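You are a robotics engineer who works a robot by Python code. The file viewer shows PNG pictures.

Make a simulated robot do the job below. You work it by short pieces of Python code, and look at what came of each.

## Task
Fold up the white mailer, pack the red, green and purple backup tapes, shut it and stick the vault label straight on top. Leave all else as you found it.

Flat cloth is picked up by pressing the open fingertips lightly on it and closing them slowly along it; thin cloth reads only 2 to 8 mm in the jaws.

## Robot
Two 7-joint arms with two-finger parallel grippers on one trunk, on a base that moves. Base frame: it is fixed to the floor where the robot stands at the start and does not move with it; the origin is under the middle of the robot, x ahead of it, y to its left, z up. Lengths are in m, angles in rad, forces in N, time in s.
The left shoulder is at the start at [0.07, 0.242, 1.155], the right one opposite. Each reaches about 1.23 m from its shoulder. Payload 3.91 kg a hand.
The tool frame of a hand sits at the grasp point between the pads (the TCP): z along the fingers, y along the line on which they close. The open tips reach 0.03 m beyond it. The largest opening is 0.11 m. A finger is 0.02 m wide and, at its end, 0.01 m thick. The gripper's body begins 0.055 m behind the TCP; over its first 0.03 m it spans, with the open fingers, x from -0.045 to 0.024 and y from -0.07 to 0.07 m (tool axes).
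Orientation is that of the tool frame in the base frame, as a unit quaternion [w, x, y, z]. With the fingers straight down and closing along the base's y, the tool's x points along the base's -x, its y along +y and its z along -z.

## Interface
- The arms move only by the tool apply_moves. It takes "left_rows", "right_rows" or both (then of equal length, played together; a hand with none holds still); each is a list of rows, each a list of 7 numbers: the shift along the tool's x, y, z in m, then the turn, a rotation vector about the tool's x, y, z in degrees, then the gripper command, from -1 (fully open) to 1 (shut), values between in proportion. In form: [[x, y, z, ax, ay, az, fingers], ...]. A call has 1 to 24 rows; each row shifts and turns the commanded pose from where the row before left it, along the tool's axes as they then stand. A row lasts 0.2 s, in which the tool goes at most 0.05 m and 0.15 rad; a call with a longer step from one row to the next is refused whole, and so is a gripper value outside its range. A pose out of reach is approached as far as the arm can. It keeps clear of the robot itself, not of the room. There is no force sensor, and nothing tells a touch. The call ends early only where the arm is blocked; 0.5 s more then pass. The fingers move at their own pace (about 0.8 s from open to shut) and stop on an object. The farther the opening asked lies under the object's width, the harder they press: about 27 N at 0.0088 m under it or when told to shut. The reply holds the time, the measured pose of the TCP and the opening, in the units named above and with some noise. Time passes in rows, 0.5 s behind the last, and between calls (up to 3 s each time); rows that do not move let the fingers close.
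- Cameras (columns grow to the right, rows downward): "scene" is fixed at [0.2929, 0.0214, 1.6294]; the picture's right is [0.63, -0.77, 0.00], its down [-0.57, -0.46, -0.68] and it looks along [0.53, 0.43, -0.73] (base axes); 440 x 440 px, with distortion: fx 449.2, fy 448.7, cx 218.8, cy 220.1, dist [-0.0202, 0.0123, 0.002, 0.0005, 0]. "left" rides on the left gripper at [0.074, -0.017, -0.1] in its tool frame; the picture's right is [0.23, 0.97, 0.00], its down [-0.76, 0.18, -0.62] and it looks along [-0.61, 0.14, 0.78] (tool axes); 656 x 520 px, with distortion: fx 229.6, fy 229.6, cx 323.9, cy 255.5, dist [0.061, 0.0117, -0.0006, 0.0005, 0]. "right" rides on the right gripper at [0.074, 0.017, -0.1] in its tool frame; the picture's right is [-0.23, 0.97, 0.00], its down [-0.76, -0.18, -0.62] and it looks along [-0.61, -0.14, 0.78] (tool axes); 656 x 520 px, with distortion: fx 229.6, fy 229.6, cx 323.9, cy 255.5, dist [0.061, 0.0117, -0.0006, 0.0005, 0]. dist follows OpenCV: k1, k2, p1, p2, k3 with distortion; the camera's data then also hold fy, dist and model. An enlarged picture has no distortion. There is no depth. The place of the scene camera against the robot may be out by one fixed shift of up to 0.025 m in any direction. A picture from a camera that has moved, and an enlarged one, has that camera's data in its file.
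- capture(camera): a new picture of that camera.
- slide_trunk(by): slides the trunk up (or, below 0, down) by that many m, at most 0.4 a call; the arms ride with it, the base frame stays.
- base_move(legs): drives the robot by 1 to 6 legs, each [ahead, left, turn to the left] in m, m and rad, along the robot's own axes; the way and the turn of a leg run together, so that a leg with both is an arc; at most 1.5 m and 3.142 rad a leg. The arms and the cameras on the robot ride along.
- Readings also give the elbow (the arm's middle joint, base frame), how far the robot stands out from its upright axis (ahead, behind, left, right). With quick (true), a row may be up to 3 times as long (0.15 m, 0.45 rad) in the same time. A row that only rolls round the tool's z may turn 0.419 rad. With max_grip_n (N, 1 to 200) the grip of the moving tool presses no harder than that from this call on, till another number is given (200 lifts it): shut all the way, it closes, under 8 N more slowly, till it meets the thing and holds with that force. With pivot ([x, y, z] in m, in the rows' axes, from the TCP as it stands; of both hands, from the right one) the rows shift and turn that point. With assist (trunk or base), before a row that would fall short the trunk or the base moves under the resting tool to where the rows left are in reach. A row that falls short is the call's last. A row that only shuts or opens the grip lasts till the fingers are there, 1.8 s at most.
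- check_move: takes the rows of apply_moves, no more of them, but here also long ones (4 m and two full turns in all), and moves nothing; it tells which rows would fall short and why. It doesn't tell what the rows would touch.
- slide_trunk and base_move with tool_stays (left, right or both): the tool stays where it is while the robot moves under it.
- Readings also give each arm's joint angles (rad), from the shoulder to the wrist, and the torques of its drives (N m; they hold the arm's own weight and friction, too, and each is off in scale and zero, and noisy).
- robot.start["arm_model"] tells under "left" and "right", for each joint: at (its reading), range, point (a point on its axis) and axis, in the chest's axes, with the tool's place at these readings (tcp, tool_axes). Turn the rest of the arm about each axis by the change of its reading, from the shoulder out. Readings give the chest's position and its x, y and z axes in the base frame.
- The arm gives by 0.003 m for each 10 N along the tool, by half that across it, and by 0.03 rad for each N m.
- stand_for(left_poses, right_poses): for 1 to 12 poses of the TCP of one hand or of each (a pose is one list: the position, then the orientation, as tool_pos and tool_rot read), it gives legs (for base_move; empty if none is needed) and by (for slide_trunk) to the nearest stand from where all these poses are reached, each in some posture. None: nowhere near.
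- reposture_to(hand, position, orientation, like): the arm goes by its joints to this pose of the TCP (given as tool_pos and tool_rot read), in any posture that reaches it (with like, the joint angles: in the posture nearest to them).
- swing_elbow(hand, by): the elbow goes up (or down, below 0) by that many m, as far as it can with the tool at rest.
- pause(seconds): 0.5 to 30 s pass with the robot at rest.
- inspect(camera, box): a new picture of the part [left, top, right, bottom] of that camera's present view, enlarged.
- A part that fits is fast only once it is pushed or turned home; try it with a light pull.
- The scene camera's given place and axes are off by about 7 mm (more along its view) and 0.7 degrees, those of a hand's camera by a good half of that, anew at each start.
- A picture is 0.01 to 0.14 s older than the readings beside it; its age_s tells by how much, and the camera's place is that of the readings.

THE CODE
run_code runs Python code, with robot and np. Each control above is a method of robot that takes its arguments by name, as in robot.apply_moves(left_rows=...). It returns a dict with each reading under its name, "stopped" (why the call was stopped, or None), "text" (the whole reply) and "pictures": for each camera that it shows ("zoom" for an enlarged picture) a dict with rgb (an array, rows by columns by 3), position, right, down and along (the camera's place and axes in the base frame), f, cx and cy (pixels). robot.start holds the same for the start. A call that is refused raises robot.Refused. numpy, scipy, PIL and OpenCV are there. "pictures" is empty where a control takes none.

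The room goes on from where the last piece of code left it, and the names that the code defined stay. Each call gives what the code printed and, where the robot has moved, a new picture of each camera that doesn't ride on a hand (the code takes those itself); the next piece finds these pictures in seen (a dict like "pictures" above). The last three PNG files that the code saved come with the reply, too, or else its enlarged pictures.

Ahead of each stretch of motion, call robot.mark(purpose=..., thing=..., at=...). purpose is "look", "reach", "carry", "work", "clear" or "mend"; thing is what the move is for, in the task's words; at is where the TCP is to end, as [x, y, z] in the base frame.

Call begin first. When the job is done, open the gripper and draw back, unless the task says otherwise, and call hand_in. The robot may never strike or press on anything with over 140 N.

Request:
begin()

```text
The code runs in /workdir/runs/start0.
clock: 0.0
left_tool_pos: [0.5299, 0.6402, 1.0145]
left_tool_rot: [0.0, -0.001, 1.0, 0.0]
left_width: 0.1099
left_joint angles: [-0.155, 1.274, 0.494, 2.059, 1.443, -1.988, 0.363]
left_joint torques: [17.49, 44.33, 12.45, 3.63, 0.39, -0.63, -0.31]
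left_elbow: [0.0809, 0.7648, 1.0101]
right_tool_pos: [0.7521, 0.0596, 1.0697]
right_tool_rot: [-0.001, -0.001, 1.0, 0.0]
right_width: 0.1101
right_joint angles: [1.491, 0.36, -1.257, 1.698, -1.618, 1.859, -1.824]
right_joint torques: [53.96, -0.64, 19.81, -1.57, 0.27, 0.02, 0.27]
right_elbow: [0.5911, -0.4001, 1.1282]
trunk travel left (down, up): [-0.6, 0.34]
robot x, y, heading: [-0.0005, 0.0001, -0.002]
stands out: [0.807, 0.27, 0.857, 0.48]
chest position: [0.0093, 0.0053, 1.1552]
chest axes: [[1.0, 0.0, -0.008], [0.0, 1.0, -0.0042], [0.008, 0.0042, 1.0]]
at 0 s; pictures: scene
```

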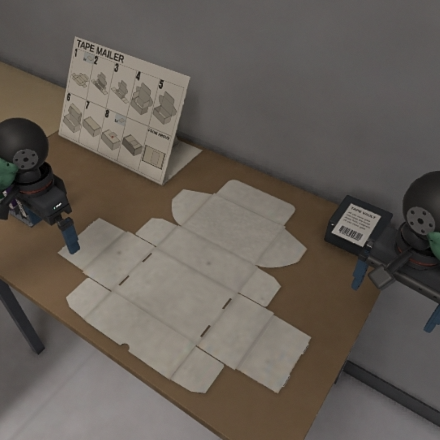

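```python
from PIL import Image
import json
print(robot.start.keys())
print({k:v for k,v in robot.start.items() if k not in ('pictures','text')})
def save(p,name):
    Image.fromarray(np.asarray(p['rgb']).astype(np.uint8)).save(name)
r=robot.inspect(camera='scene',box=[50,30,200,190])
print(r['text'])
save(r['pictures']['zoom'],'card.png')
r=robot.capture(camera='left'); save(r['pictures']['left'],'l.png')
L0=r['pictures']['left']
r=robot.capture(camera='right'); save(r['pictures']['right'],'r.png')
R0=r['pictures']['right']
print({k:v for k,v in R0.items() if k!='rgb'})
```

```text
dict_keys(['stopped', 'text', 'clock', 'left_tool_pos', 'left_tool_rot', 'left_width', 'left_joint angles', 'left_joint torques', 'left_elbow', 'right_tool_pos', 'right_tool_rot', 'right_width', 'right_joint angles', 'right_joint torques', 'right_elbow', 'trunk travel left (down, up)', 'robot x, y, heading', 'stands out', 'chest position', 'chest axes', 'pictures', 'arm_model'])
{'stopped': None, 'clock': 0.0, 'left_tool_pos': [0.5299, 0.6402, 1.0145], 'left_tool_rot': [0.0, -0.001, 1.0, 0.0], 'left_width': 0.1099, 'left_joint angles': [-0.155, 1.274, 0.494, 2.059, 1.443, -1.988, 0.363], 'left_joint torques': [17.49, 44.33, 12.45, 3.63, 0.39, -0.63, -0.31], 'left_elbow': [0.0809, 0.7648, 1.0101], 'right_tool_pos': [0.7521, 0.0596, 1.0697], 'right_tool_rot': [-0.001, -0.001, 1.0, 0.0], 'right_width': 0.1101, 'right_joint angles': [1.491, 0.36, -1.257, 1.698, -1.618, 1.859, -1.824], 'right_joint torques': [53.96, -0.64, 19.81, -1.57, 0.27, 0.02, 0.27], 'right_elbow': [0.5911, -0.4001, 1.1282], 'trunk travel left (down, up)': [-0.6, 0.34], 'robot x, y, heading': [-0.0005, 0.0001, -0.002], 'stands out': [0.807, 0.27, 0.857, 0.48], 'chest position': [0.0093, 0.0053, 1.1552], 'chest axes': [[1.0,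 0.0, -0.008], [0.0, 1.0, -0.0042], [0.008, 0.0042, 1.0]], 'arm_model': {'left': {'at': [-0.15603, 1.27426, 0.4941, 2.05862, 1.44409, -1.98828, 0.36373], 'range': [[-1.15192, 2.96706], [-0.40143, 2.56563], [-2.56563, 2.56563], [0.03491, 2.51327], [-2.86234, 2.86234], [-2.00713, 2.00713], [-3.00197, 3.00197]], 'point': [[0.0607, 0.1511, 0.0019], [0.0607, 0.2377, 0.0022], [0.0537, 0.3931, -0.044], [0.0722, 0.7606, -0.14], [0.2227, 0.7421, -0.0774], [0.5107, 0.6309, 0.0636], [0.5115, 0.6313, 0.0087]], 'axis': [[0.0, -1.0, -0.0042], [0.9891, 0.0006, -0.1475], [0.0431, -0.9576, 0.285], [0.3449, -0.2535, -0.9038], [-0.8485, 0.3276, -0.4156], [-0.3546, -0.9349, -0.013], [-0.0151, -0.0082, 0.9999]], 'slides': [False, False, False, False, False, False, False], 'tcp': [0.5136, 0.6324, -0.1263], 'tool_axes': [[-0.9999, -0.001, -0.0152], [-0.0011, 1.0, 0.0081], [0.0151, 0.0082, -0.9999]]}, 'right': {'at': [1.49069, 0.36006, -1.25716, 1.69751, -1.61775, 1.85825, -1.82369], 'range': [[-1.15192, 2.96706], [-0.40143, 2.56563], [-2.56563, 2.56563], [0.03491, 2.51327], [-2.86234, 2.86234], [-2.00713, 2.00713], [-3.00197, 3.00197]], 'point': [[0.0608, -0.1607, 0.0006], [0.0608, -0.2473, 0.0002], [0.2122, -0.3044, -0.011], [0.5788, -0.4047, -0.0264], [0.6525, -0.2655, 0.0194], [0.7325, 0.049, 0.119], [0.7333, 0.0494, 0.0641]], 'axis': [[0.0, -1.0, -0.0042], [-0.072, 0.0041, -0.9974], [0.9335, -0.352, -0.0689], [-0.0399, -0.2927, 0.9554], [0.2356, 0.9264, 0.2937], [-0.9681, 0.2503, -0.0128], [0.0151, 0.0071, -0.9999]], 'slides': [False, False, False, False, False, False, False], 'tcp': [0.7353, 0.0504, -0.0709], 'tool_axes': [[-0.9999, 0.0, -0.0151], [-0.0001, 1.0, 0.0071], [0.0151, 0.0071, -0.9999]]}}}
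2.72 times; it has an f, cx and cy of its own
{'position': array([0.6792, 0.0763, 1.1702]), 'right': array([ 0.2278,  0.9737, -0.001 ]), 'down': array([ 0.7624, -0.1778,  0.6222]), 'along': array([ 0.6057, -0.1424, -0.7828]), 'f': 229.6, 'cx': 323.9, 'cy': 255.5, 'fy': 229.6, 'dist': array([ 0.061 ,  0.0117, -0.0006,  0.0005,  0.    ]), 'model': 'radial', 'age_s': 0.036}
at 0 s; pictures: card.png, l.png, r.png
```

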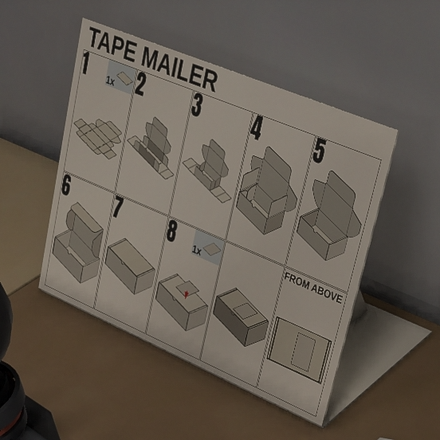

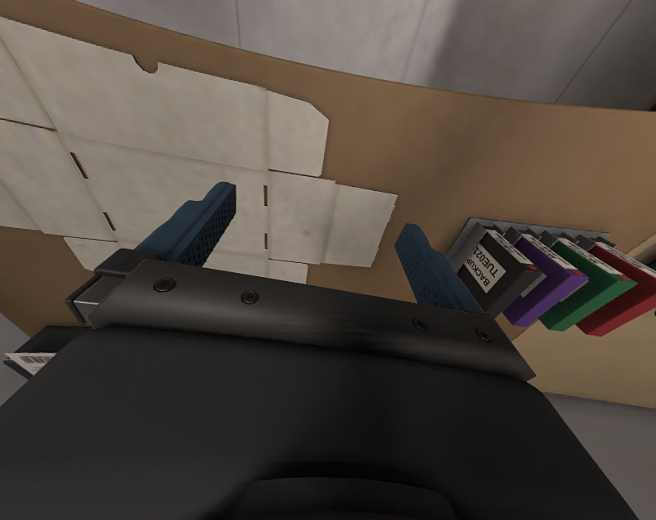

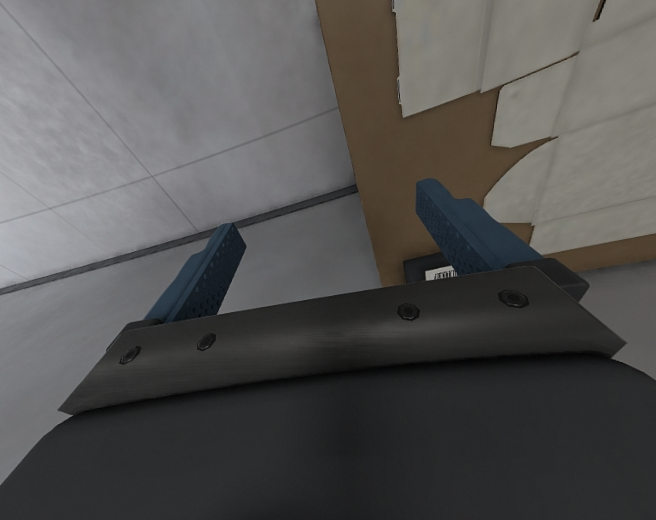

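```python
def zoom(cam,box,name=None,scale=1):
    r=robot.inspect(camera=cam,box=list(box))
    p=r['pictures']['zoom']
    if name:
        im=Image.fromarray(np.asarray(p['rgb']).astype(np.uint8))
        if scale!=1: im=im.resize((int(im.width*scale),int(im.height*scale)),Image.LANCZOS)
        im.save(name)
    return p
p=zoom('scene',[68,48,128,108],'a.png',2)
p=zoom('scene',[108,65,188,145],'b.png',2)
p=zoom('scene',[58,95,128,165],'c.png',2)
```

```text
at 0 s; pictures: a.png, b.png, c.png
```

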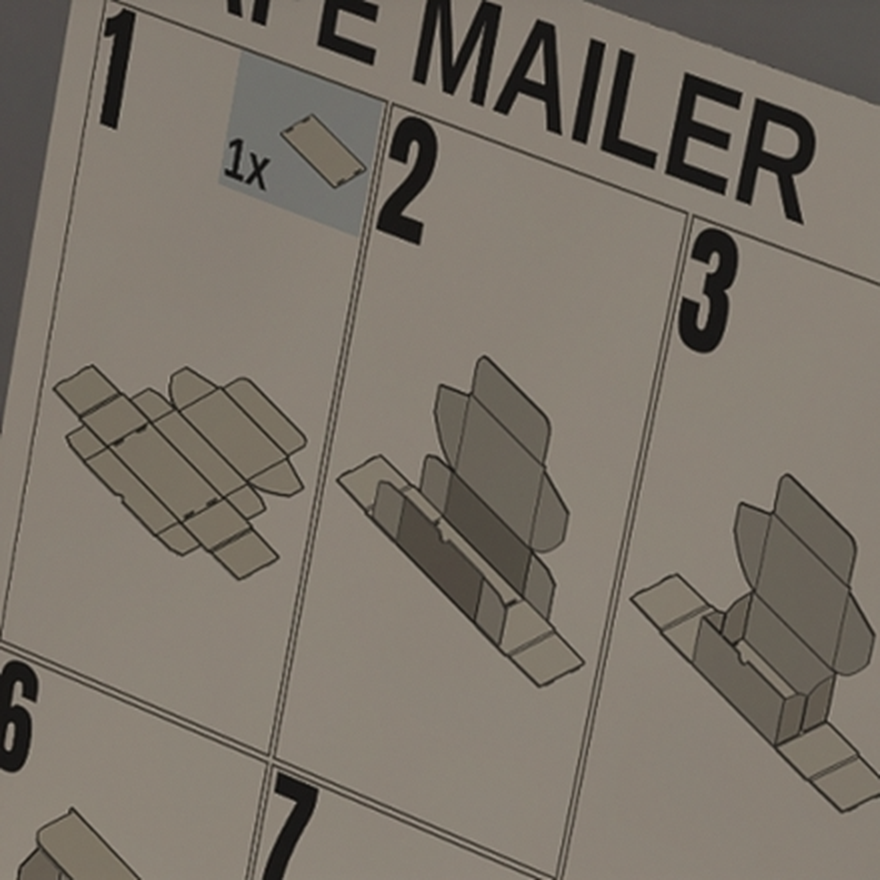

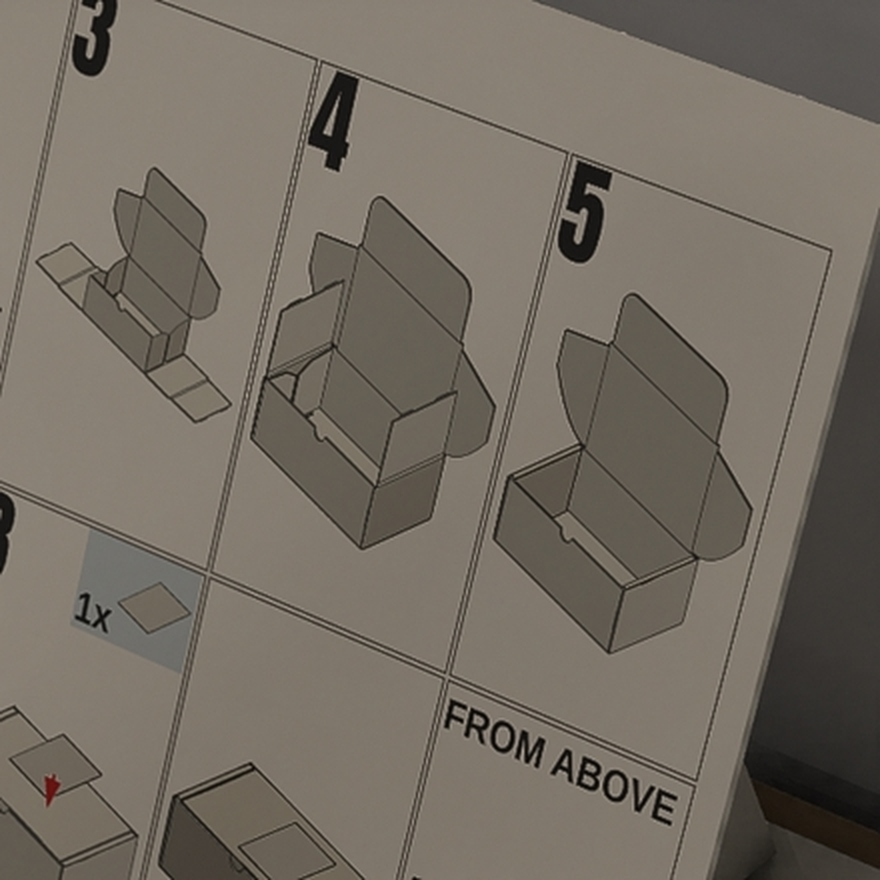

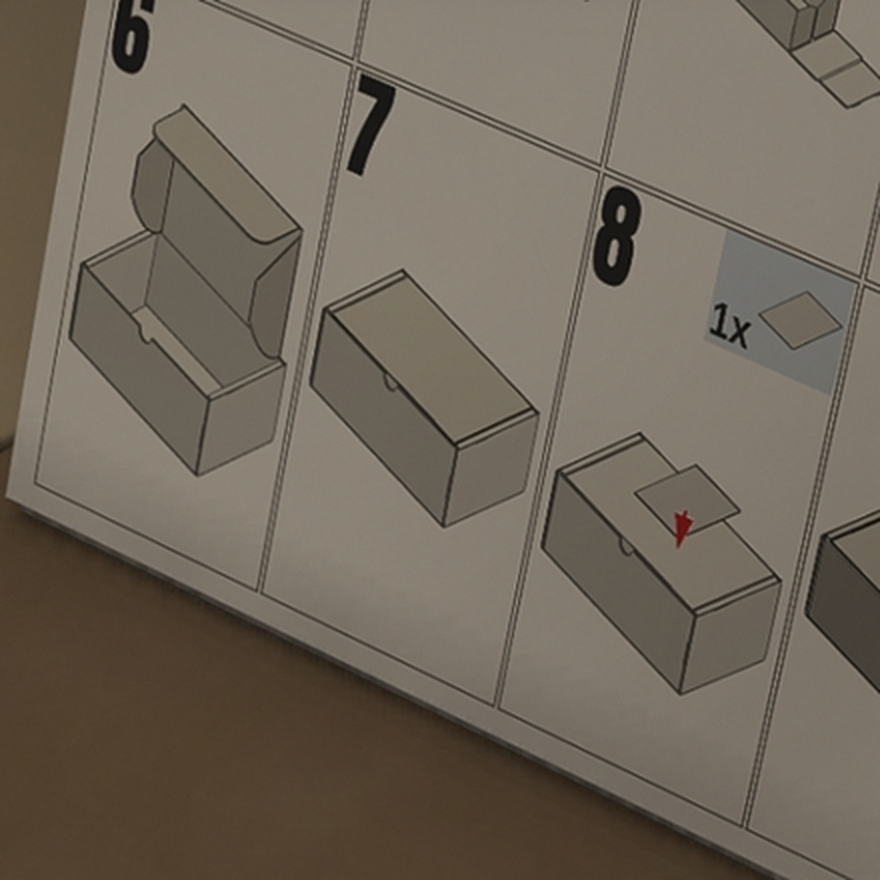

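```python
p=zoom('scene',[110,115,180,185],'a.png',2)
p=zoom('scene',[315,185,400,270],'b.png',2)
p=zoom('scene',[45,140,325,420],'c.png',2)
```

```text
at 0 s; pictures: a.png, b.png, c.png
```

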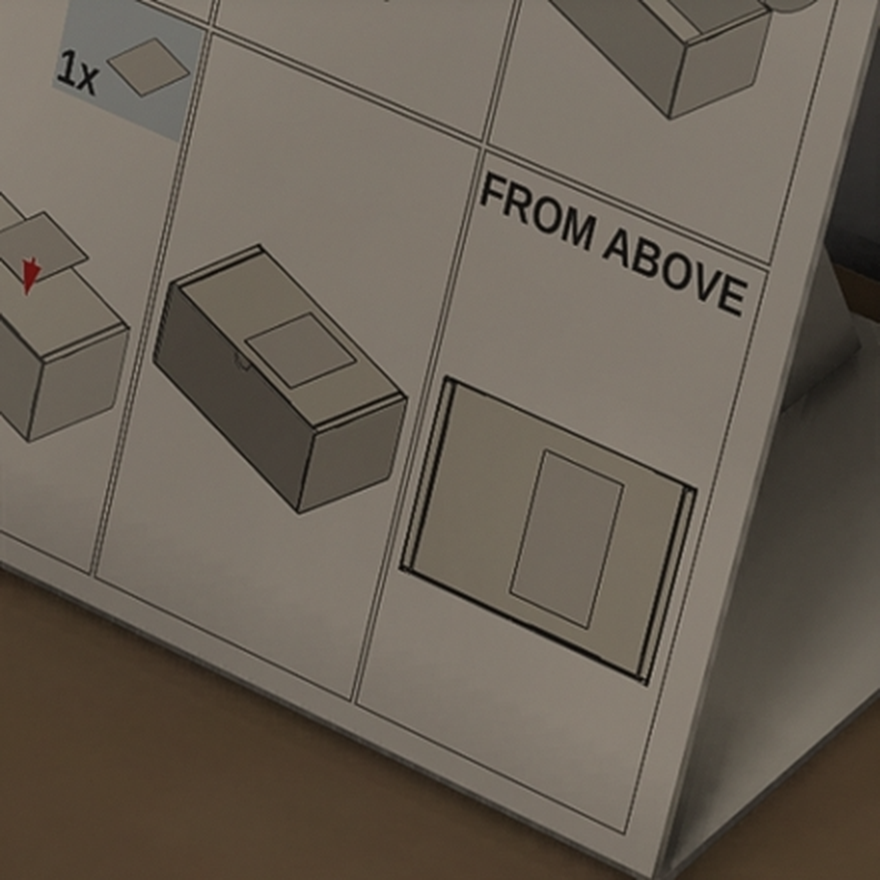

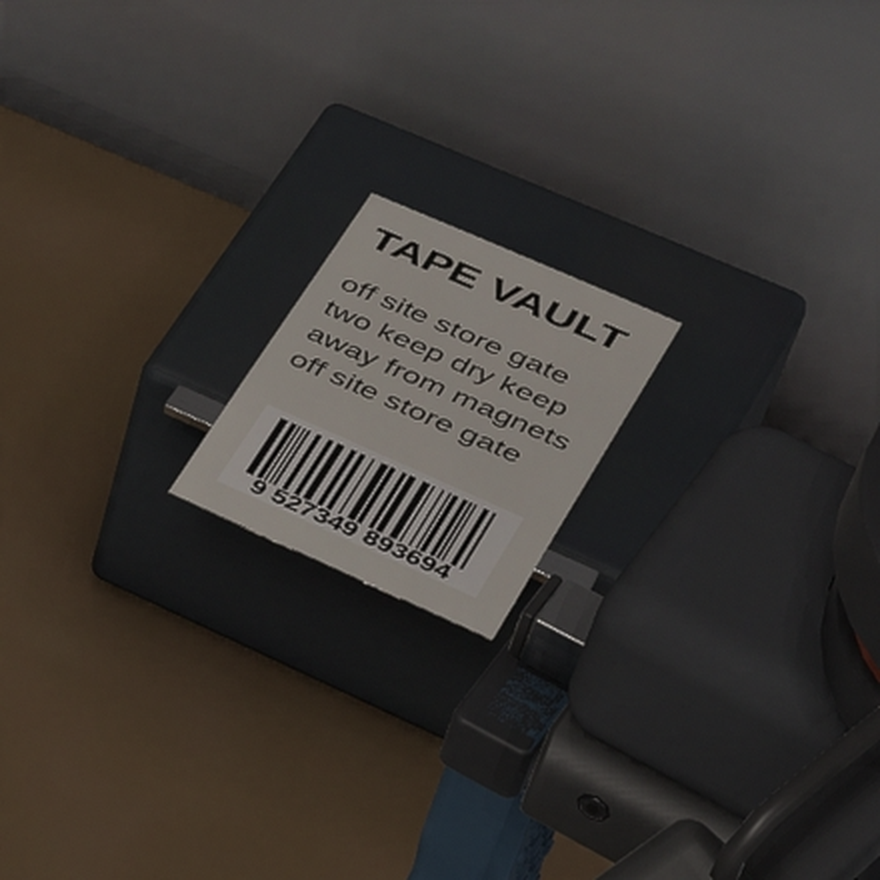

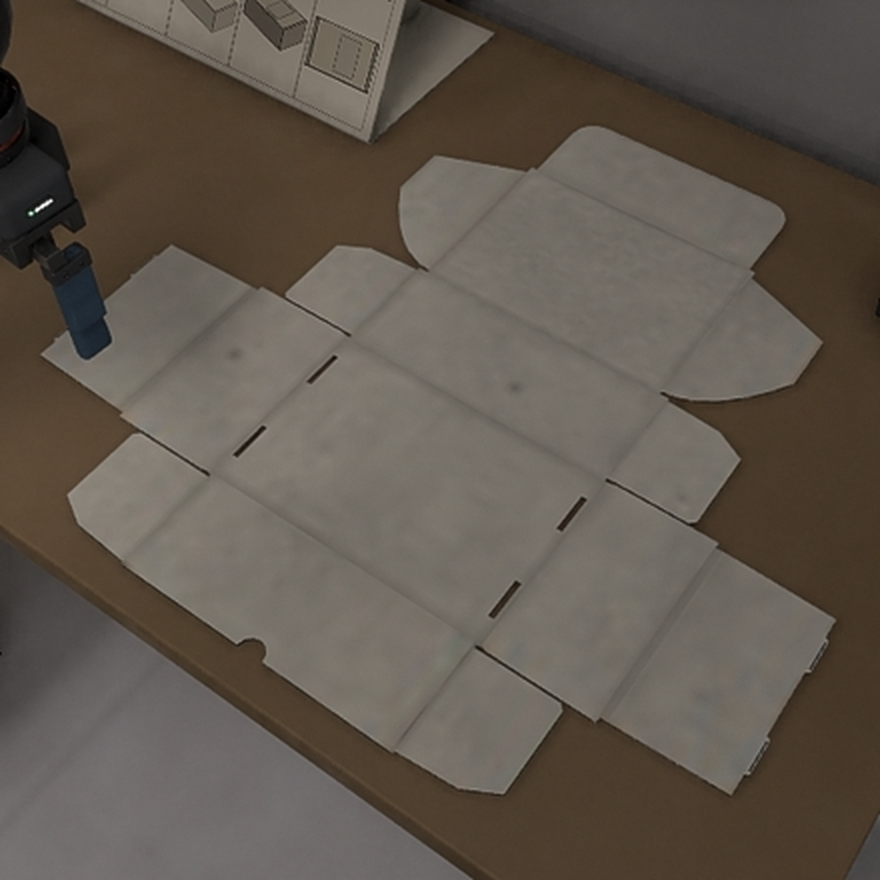

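```python
import cv2
from scipy.spatial.transform import Rotation as Rot
def ray(p,u,v):
    f=p['f']; fy=p.get('fy',f)
    K=np.array([[f,0,p['cx']],[0,fy,p['cy']],[0,0,1]])
    d=p.get('dist',None)
    if d is not None and np.any(np.asarray(d)!=0):
        x,y=cv2.undistortPointsIter(np.array([[[u,v]]],float),K,np.asarray(d,float),None,None,(cv2.TERM_CRITERIA_COUNT,50,1e-9))[0,0]
    else:
        x,y=(u-p['cx'])/f,(v-p['cy'])/fy
    r=np.asarray(p['along'])+x*np.asarray(p['right'])+y*np.asarray(p['down'])
    return np.asarray(p['position'],float), r/np.linalg.norm(r)
def onz(p,u,v,z):
    o,r=ray(p,u,v); return o+r*(z-o[2])/r[2]
def onplane(p,u,v,P,n):
    o,r=ray(p,u,v); n=np.asarray(n,float); return o+r*((np.asarray(P)-o)@n)/(r@n)
def proj(p,X):
    X=np.atleast_2d(X)-np.asarray(p['position'])
    x=X@np.asarray(p['right']); y=X@np.asarray(p['down']); z=X@np.asarray(p['along'])
    x=x/z;y=y/z
    d=p.get('dist',None)
    if d is not None:
        k1,k2,p1,p2,k3=d; r2=x*x+y*y; s=1+k1*r2+k2*r2**2+k3*r2**3
        x,y=x*s+2*p1*x*y+p2*(r2+2*x*x), y*s+p1*(r2+2*y*y)+2*p2*x*y
    return np.stack([x*p['f']+p['cx'],y*p.get('fy',p['f'])+p['cy']],1)
def tri(*obs):
    A=np.zeros((3,3));b=np.zeros(3);rs=[]
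    for p,u,v in obs:
        o,r=ray(p,u,v);M=np.eye(3)-np.outer(r,r);A+=M;b+=M@o;rs.append((o,M))
    X=np.linalg.solve(A,b)
    return X,[round(float(np.linalg.norm(M@(X-o))),4) for o,M in rs]
np.set_printoptions(precision=4,suppress=True)
S1=p
print({k:v for k,v in S1.items() if k!='rgb'})
print({k:v for k,v in robot.start['pictures']['scene'].items() if k!='rgb'})
ZL=zoom('left',[0,0,420,330],'a.png',2)
ZL2=zoom('left',[436,170,656,350],'b.png',2)
ZR=zoom('right',[330,0,656,300],'c.png',2)
for z in (ZL,ZL2,ZR): print(z['rgb'].shape,{k:v for k,v in z.items() if k!='rgb'})
```

```text
{'position': array([0.2929, 0.0214, 1.6294]), 'right': array([ 0.6345, -0.7729,  0.    ]), 'down': array([-0.5662, -0.4648, -0.6807]), 'along': array([ 0.5261,  0.4319, -0.7326]), 'f': 702.4, 'cx': 273.2, 'cy': 126.1, 'age_s': 0.031}
{'position': array([0.2929, 0.0214, 1.6294]), 'right': array([ 0.6345, -0.7729,  0.    ]), 'down': array([-0.5662, -0.4648, -0.6807]), 'along': array([ 0.5261,  0.4319, -0.7326]), 'f': 449.2, 'cx': 218.8, 'cy': 220.1, 'fy': 448.7, 'dist': array([-0.0202,  0.0123,  0.002 ,  0.0005,  0.    ]), 'model': 'radial', 'age_s': 0.031}
(521, 656, 3) {'position': array([0.4576, 0.6233, 1.1145]), 'right': array([-0.2279,  0.9737, -0.    ]), 'down': array([0.7614, 0.1782, 0.6233]), 'along': array([ 0.607 ,  0.142 , -0.7819]), 'f': 389.2, 'cx': 490.9, 'cy': 396.7, 'age_s': 0.051}
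(521, 656, 3) {'position': array([0.4576, 0.6233, 1.1145]), 'right': array([-0.2279,  0.9737, -0.    ]), 'down': array([0.7614, 0.1782, 0.6233]), 'along': array([ 0.607 ,  0.142 , -0.7819]), 'f': 681.0, 'cx': -269.0, 'cy': 247.3, 'age_s': 0.051}
(521, 656, 3) {'position': array([0.6792, 0.0763, 1.1702]), 'right': array([ 0.2278,  0.9737, -0.001 ]), 'down': array([ 0.7624, -0.1778,  0.6222]), 'along': array([ 0.6057, -0.1424, -0.7828]), 'f': 425.7, 'cx': 51.5, 'cy': 438.5, 'age_s': 0.036}
at 0 s; pictures: a.png, b.png, c.png
```

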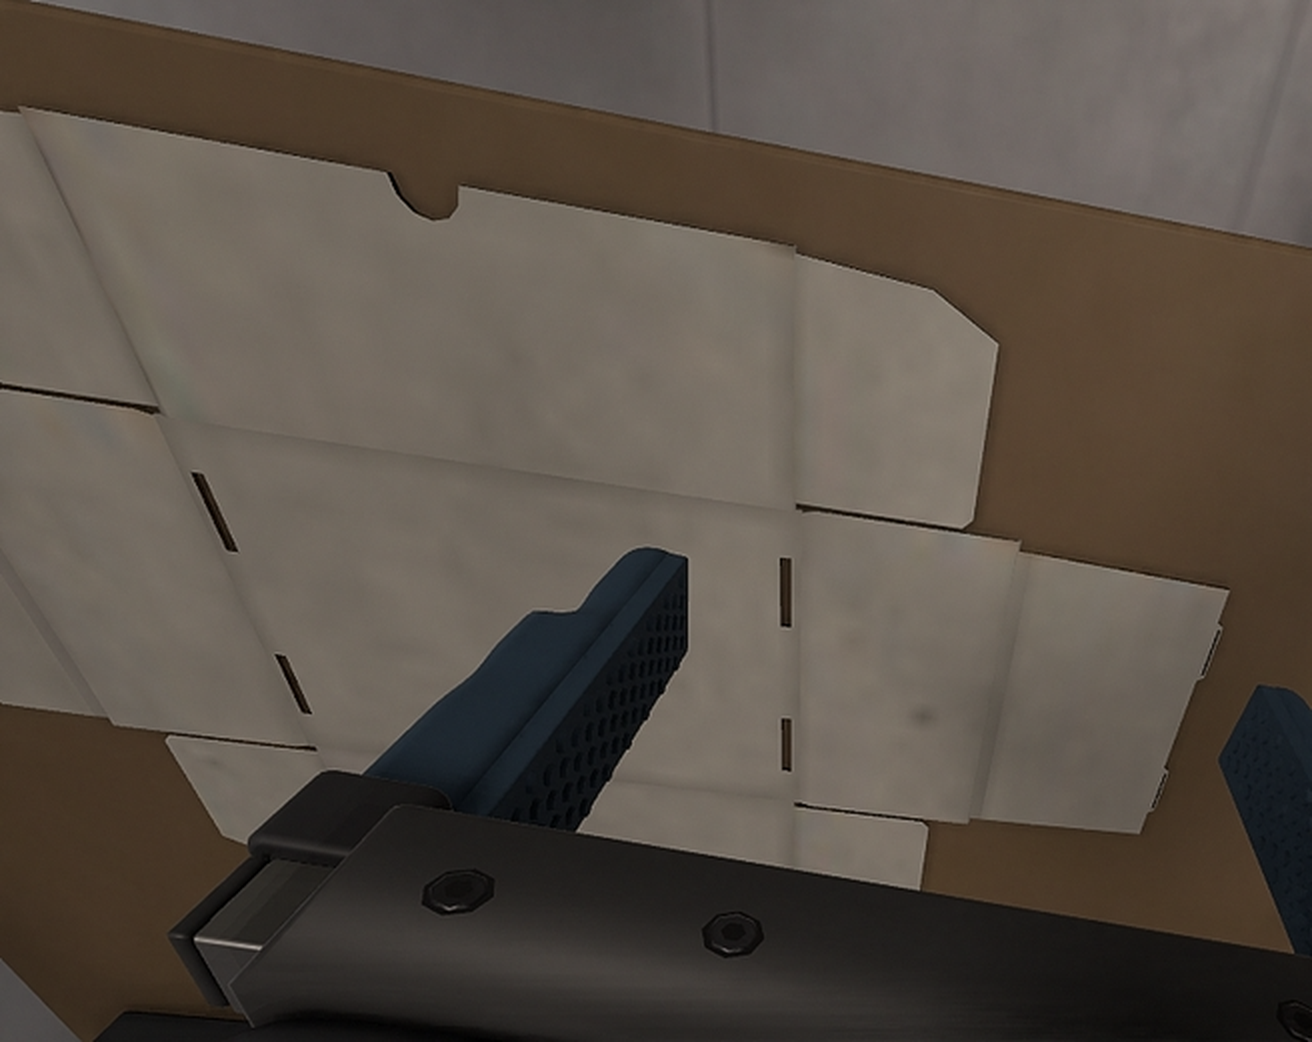

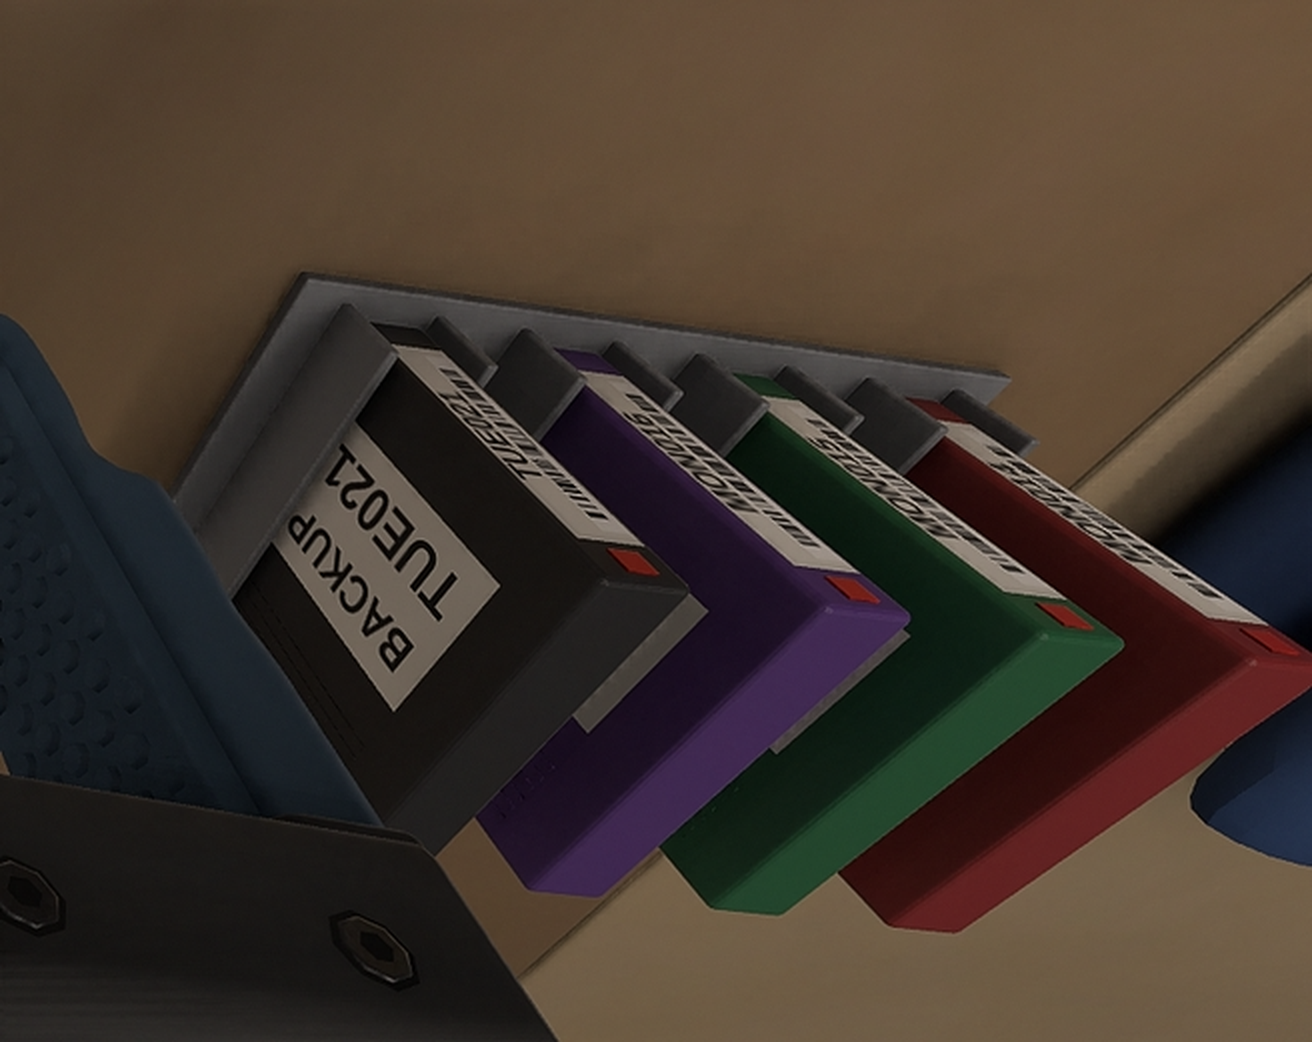

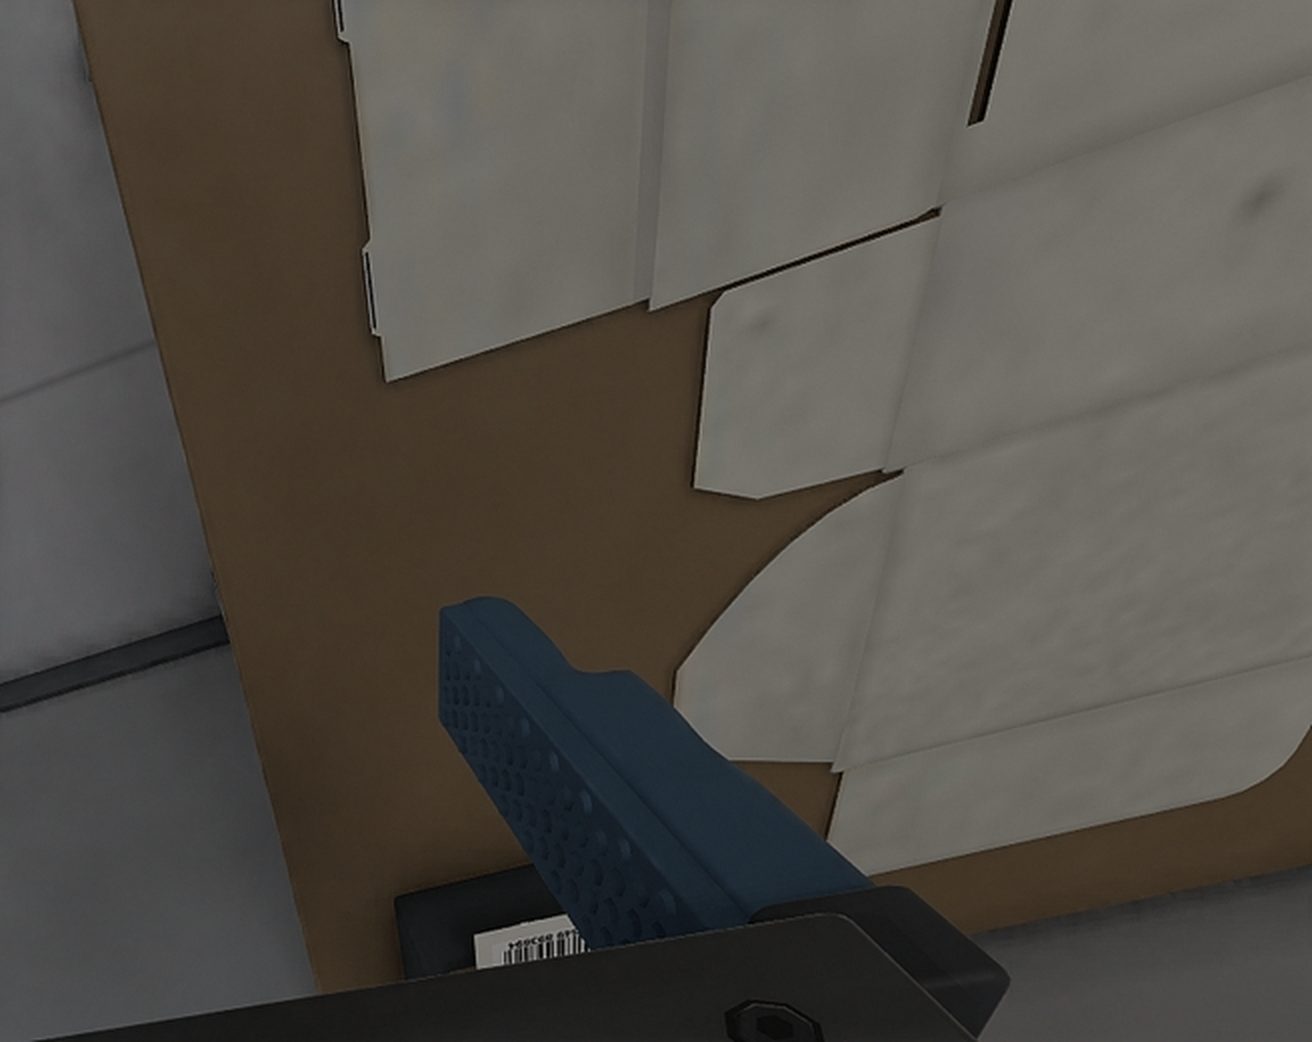

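```python
def h(p,u,v,s=2): return (p,(u+.5)/s-.5,(v+.5)/s-.5)
pts={
'fwL':[h(S1,123,561),h(ZL,796,246)],
'earFL1':[h(S1,76,526),h(ZL,934,290)],
'earFL2':[h(S1,67,495),h(ZL,998,344)],
'fwR':[h(S1,393,751),h(ZL,19,106)],
'inLF':[h(S1,41,354),h(ZL,1229,590)],
'inLB':[h(S1,172,244),h(ZL,1140,833)],
'outLF':[h(S1,121,416),h(ZL,1021,541)],
'outLB':[h(S1,262,287),h(ZL,968,823)],
'outRB':[h(S1,718,545),h(ZL,112,725),h(ZR,650,311)],
'slLF':[h(S1,250,441),h(ZL,785,592)],
'slLB':[h(S1,322,370),h(ZL,786,744)],
'slRF':[h(S1,505,599),h(ZL,214,511)],
'slRB':[h(S1,572,514),h(ZL,294,684)],
'inRB':[h(S1,836,621),h(ZR,387,381)],
'earBR2':[h(S1,741,460),h(ZR,694,487)],
'earBR1':[h(S1,724,431),h(ZR,758,498)],
'lidR':[h(S1,754,273),h(ZR,833,772)],
}
for k,v in pts.items(): print(k,*tri(*v))
print(tri(h(ZL,112,725),h(ZR,650,311)))
print(tri(h(ZL,316,748),h(ZR,940,212)))
print(tri(h(ZL,307,713),h(ZR,976,123)))
```

```text
fwL [0.4937 0.5637 0.7802] [0.0017, 0.0017]
earFL1 [0.4938 0.6137 0.7762] [0.0004, 0.0004]
earFL2 [0.5059 0.6408 0.7744] [0.0001, 0.0001]
fwR [0.5119 0.3248 0.789 ] [0.0016, 0.0016]
inLF [0.5805 0.7738 0.7613] [0.0023, 0.0023]
inLB [0.7179 0.7741 0.7806] [0.0055, 0.0055]
outLF [0.5778 0.6695 0.7706] [0.0014, 0.0014]
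outLB [0.7314 0.6781 0.7827] [0.005, 0.005]
outRB [0.7563 0.2575 0.7978] [0.0066, 0.0025, 0.0053]
slLF [0.6199 0.57   0.7825] [0.0019, 0.0019]
slLB [0.7002 0.5765 0.7849] [0.0036, 0.0036]
slRF [0.636  0.3388 0.7899] [0.0003, 0.0003]
slRB [0.717  0.3461 0.79  ] [0.0017, 0.0017]
inRB [0.7528 0.162  0.808 ] [0.0045, 0.0045]
earBR2 [0.8109 0.2731 0.8216] [0.004, 0.004]
earBR1 [0.817  0.2922 0.8314] [0.0034, 0.0034]
lidR [0.9554 0.3575 0.8293] [0.0028, 0.0028]
(array([0.7552, 0.2621, 0.8004]), [0.0005, 0.0005])
(array([0.7475, 0.354 , 0.8005]), [0.0004, 0.0004])
(array([0.725 , 0.3566, 0.8014]), [0.0007, 0.0007])
at 0 s; pictures: none, as the robot has not moved
```

```python
Za=zoom('left',[330,165,440,275],'a.png',2)
Zb=zoom('right',[370,10,480,120],'b.png',2)
Zc=zoom('scene',[250,320,324,394],'c.png',2)
```

```text
at 0 s; pictures: a.png, b.png, c.png
```

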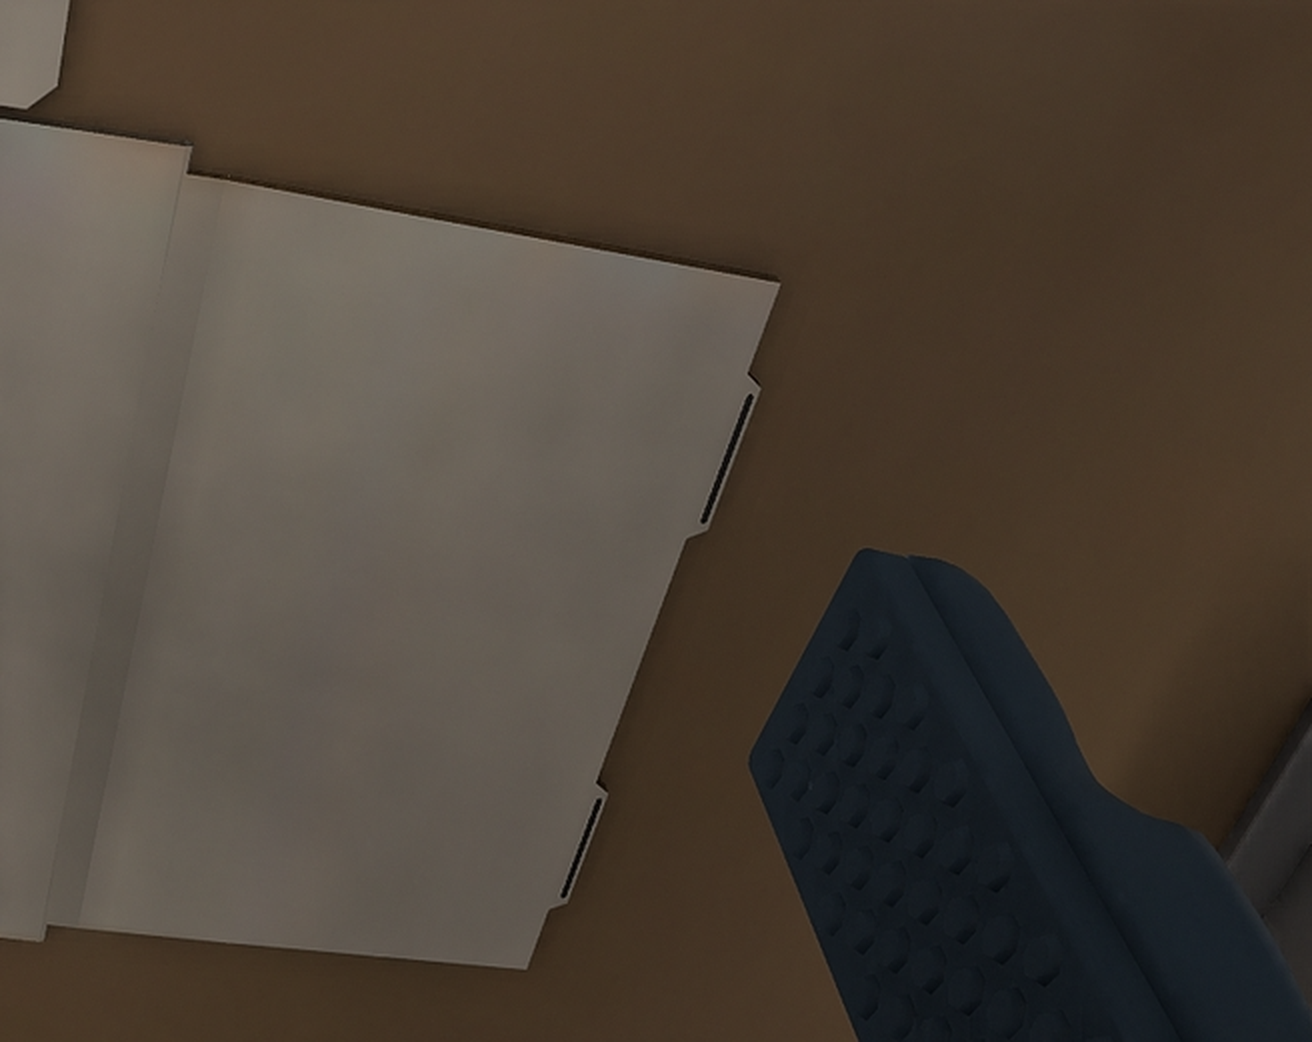

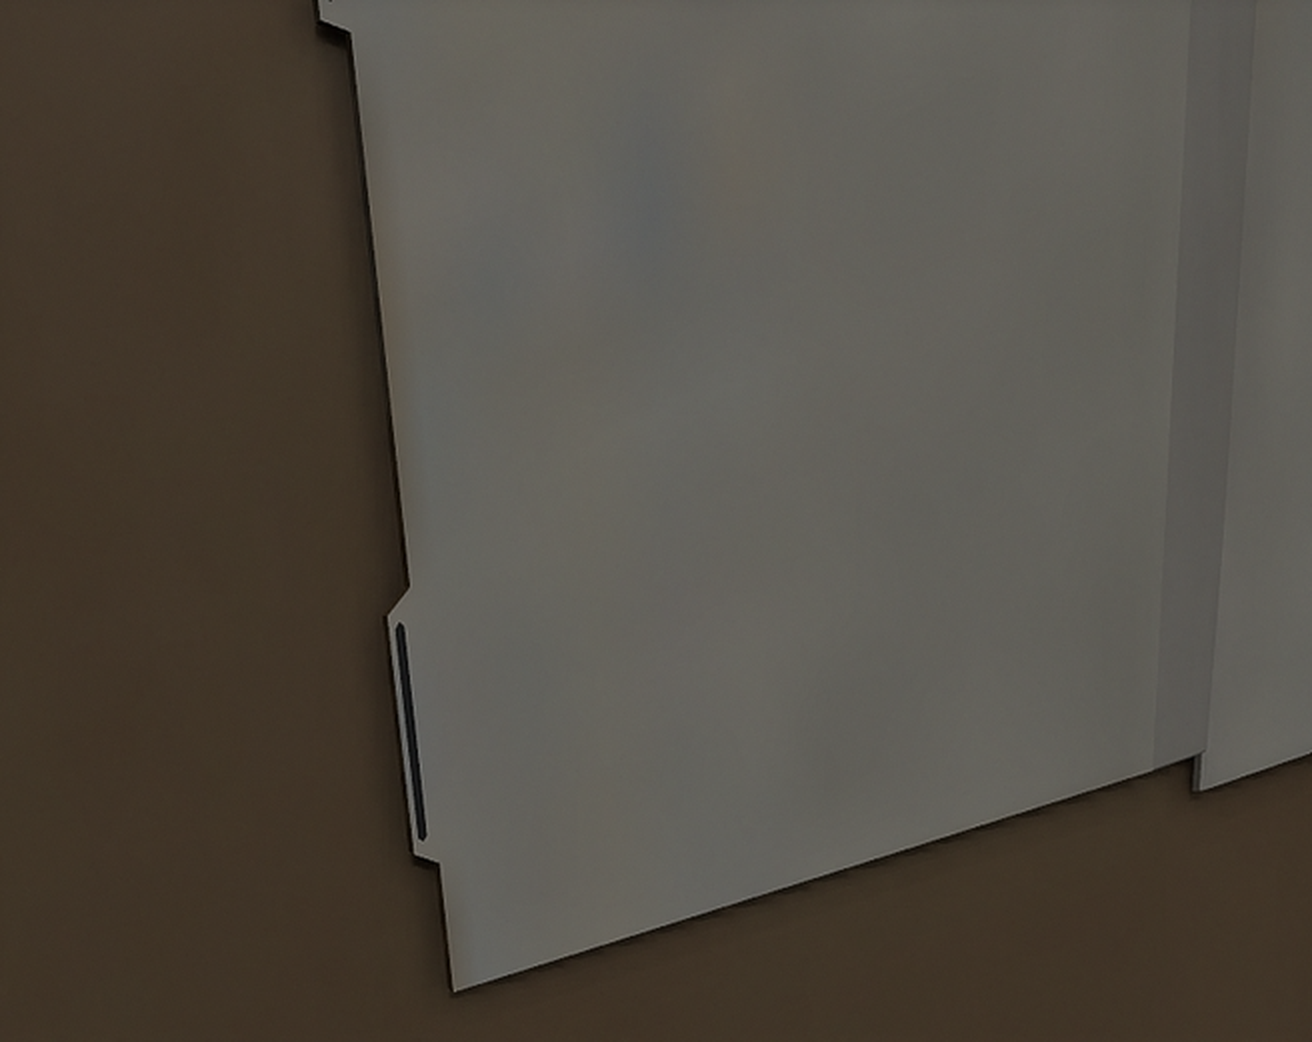

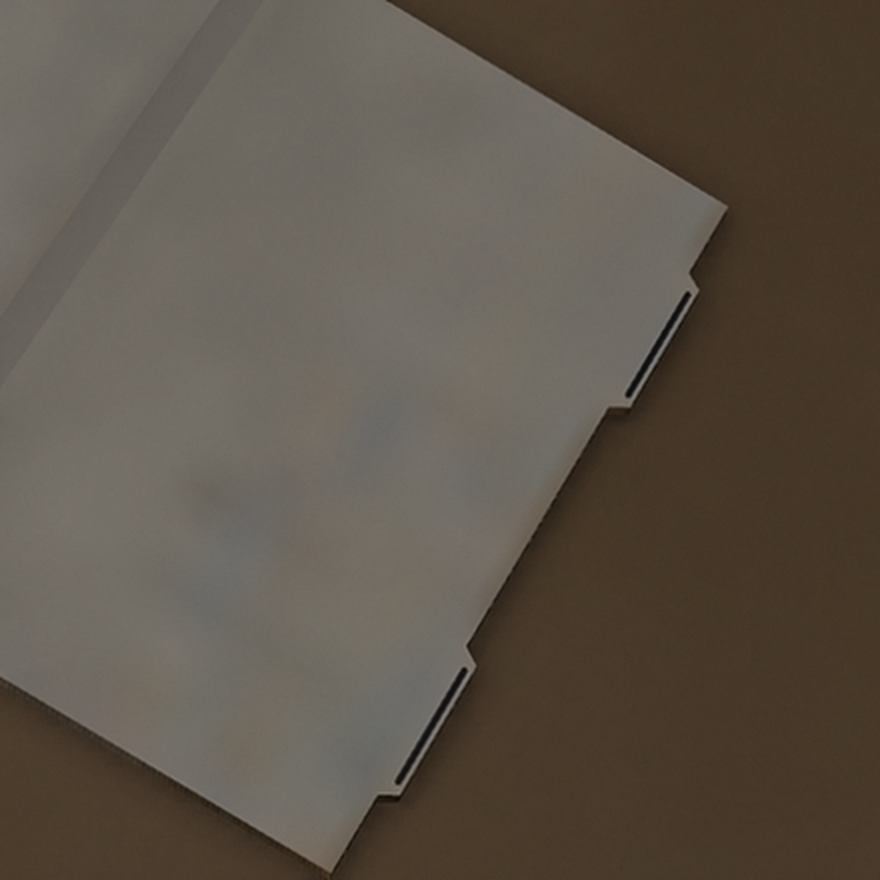

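```python
Za=zoom('left',[150,160,260,270],'a.png',2)
Zb=zoom('scene',[30,190,104,264],'b.png',2)
Zc=zoom('scene',[160,330,234,404],'c.png',2)
```

```text
at 0 s; pictures: a.png, b.png, c.png
```

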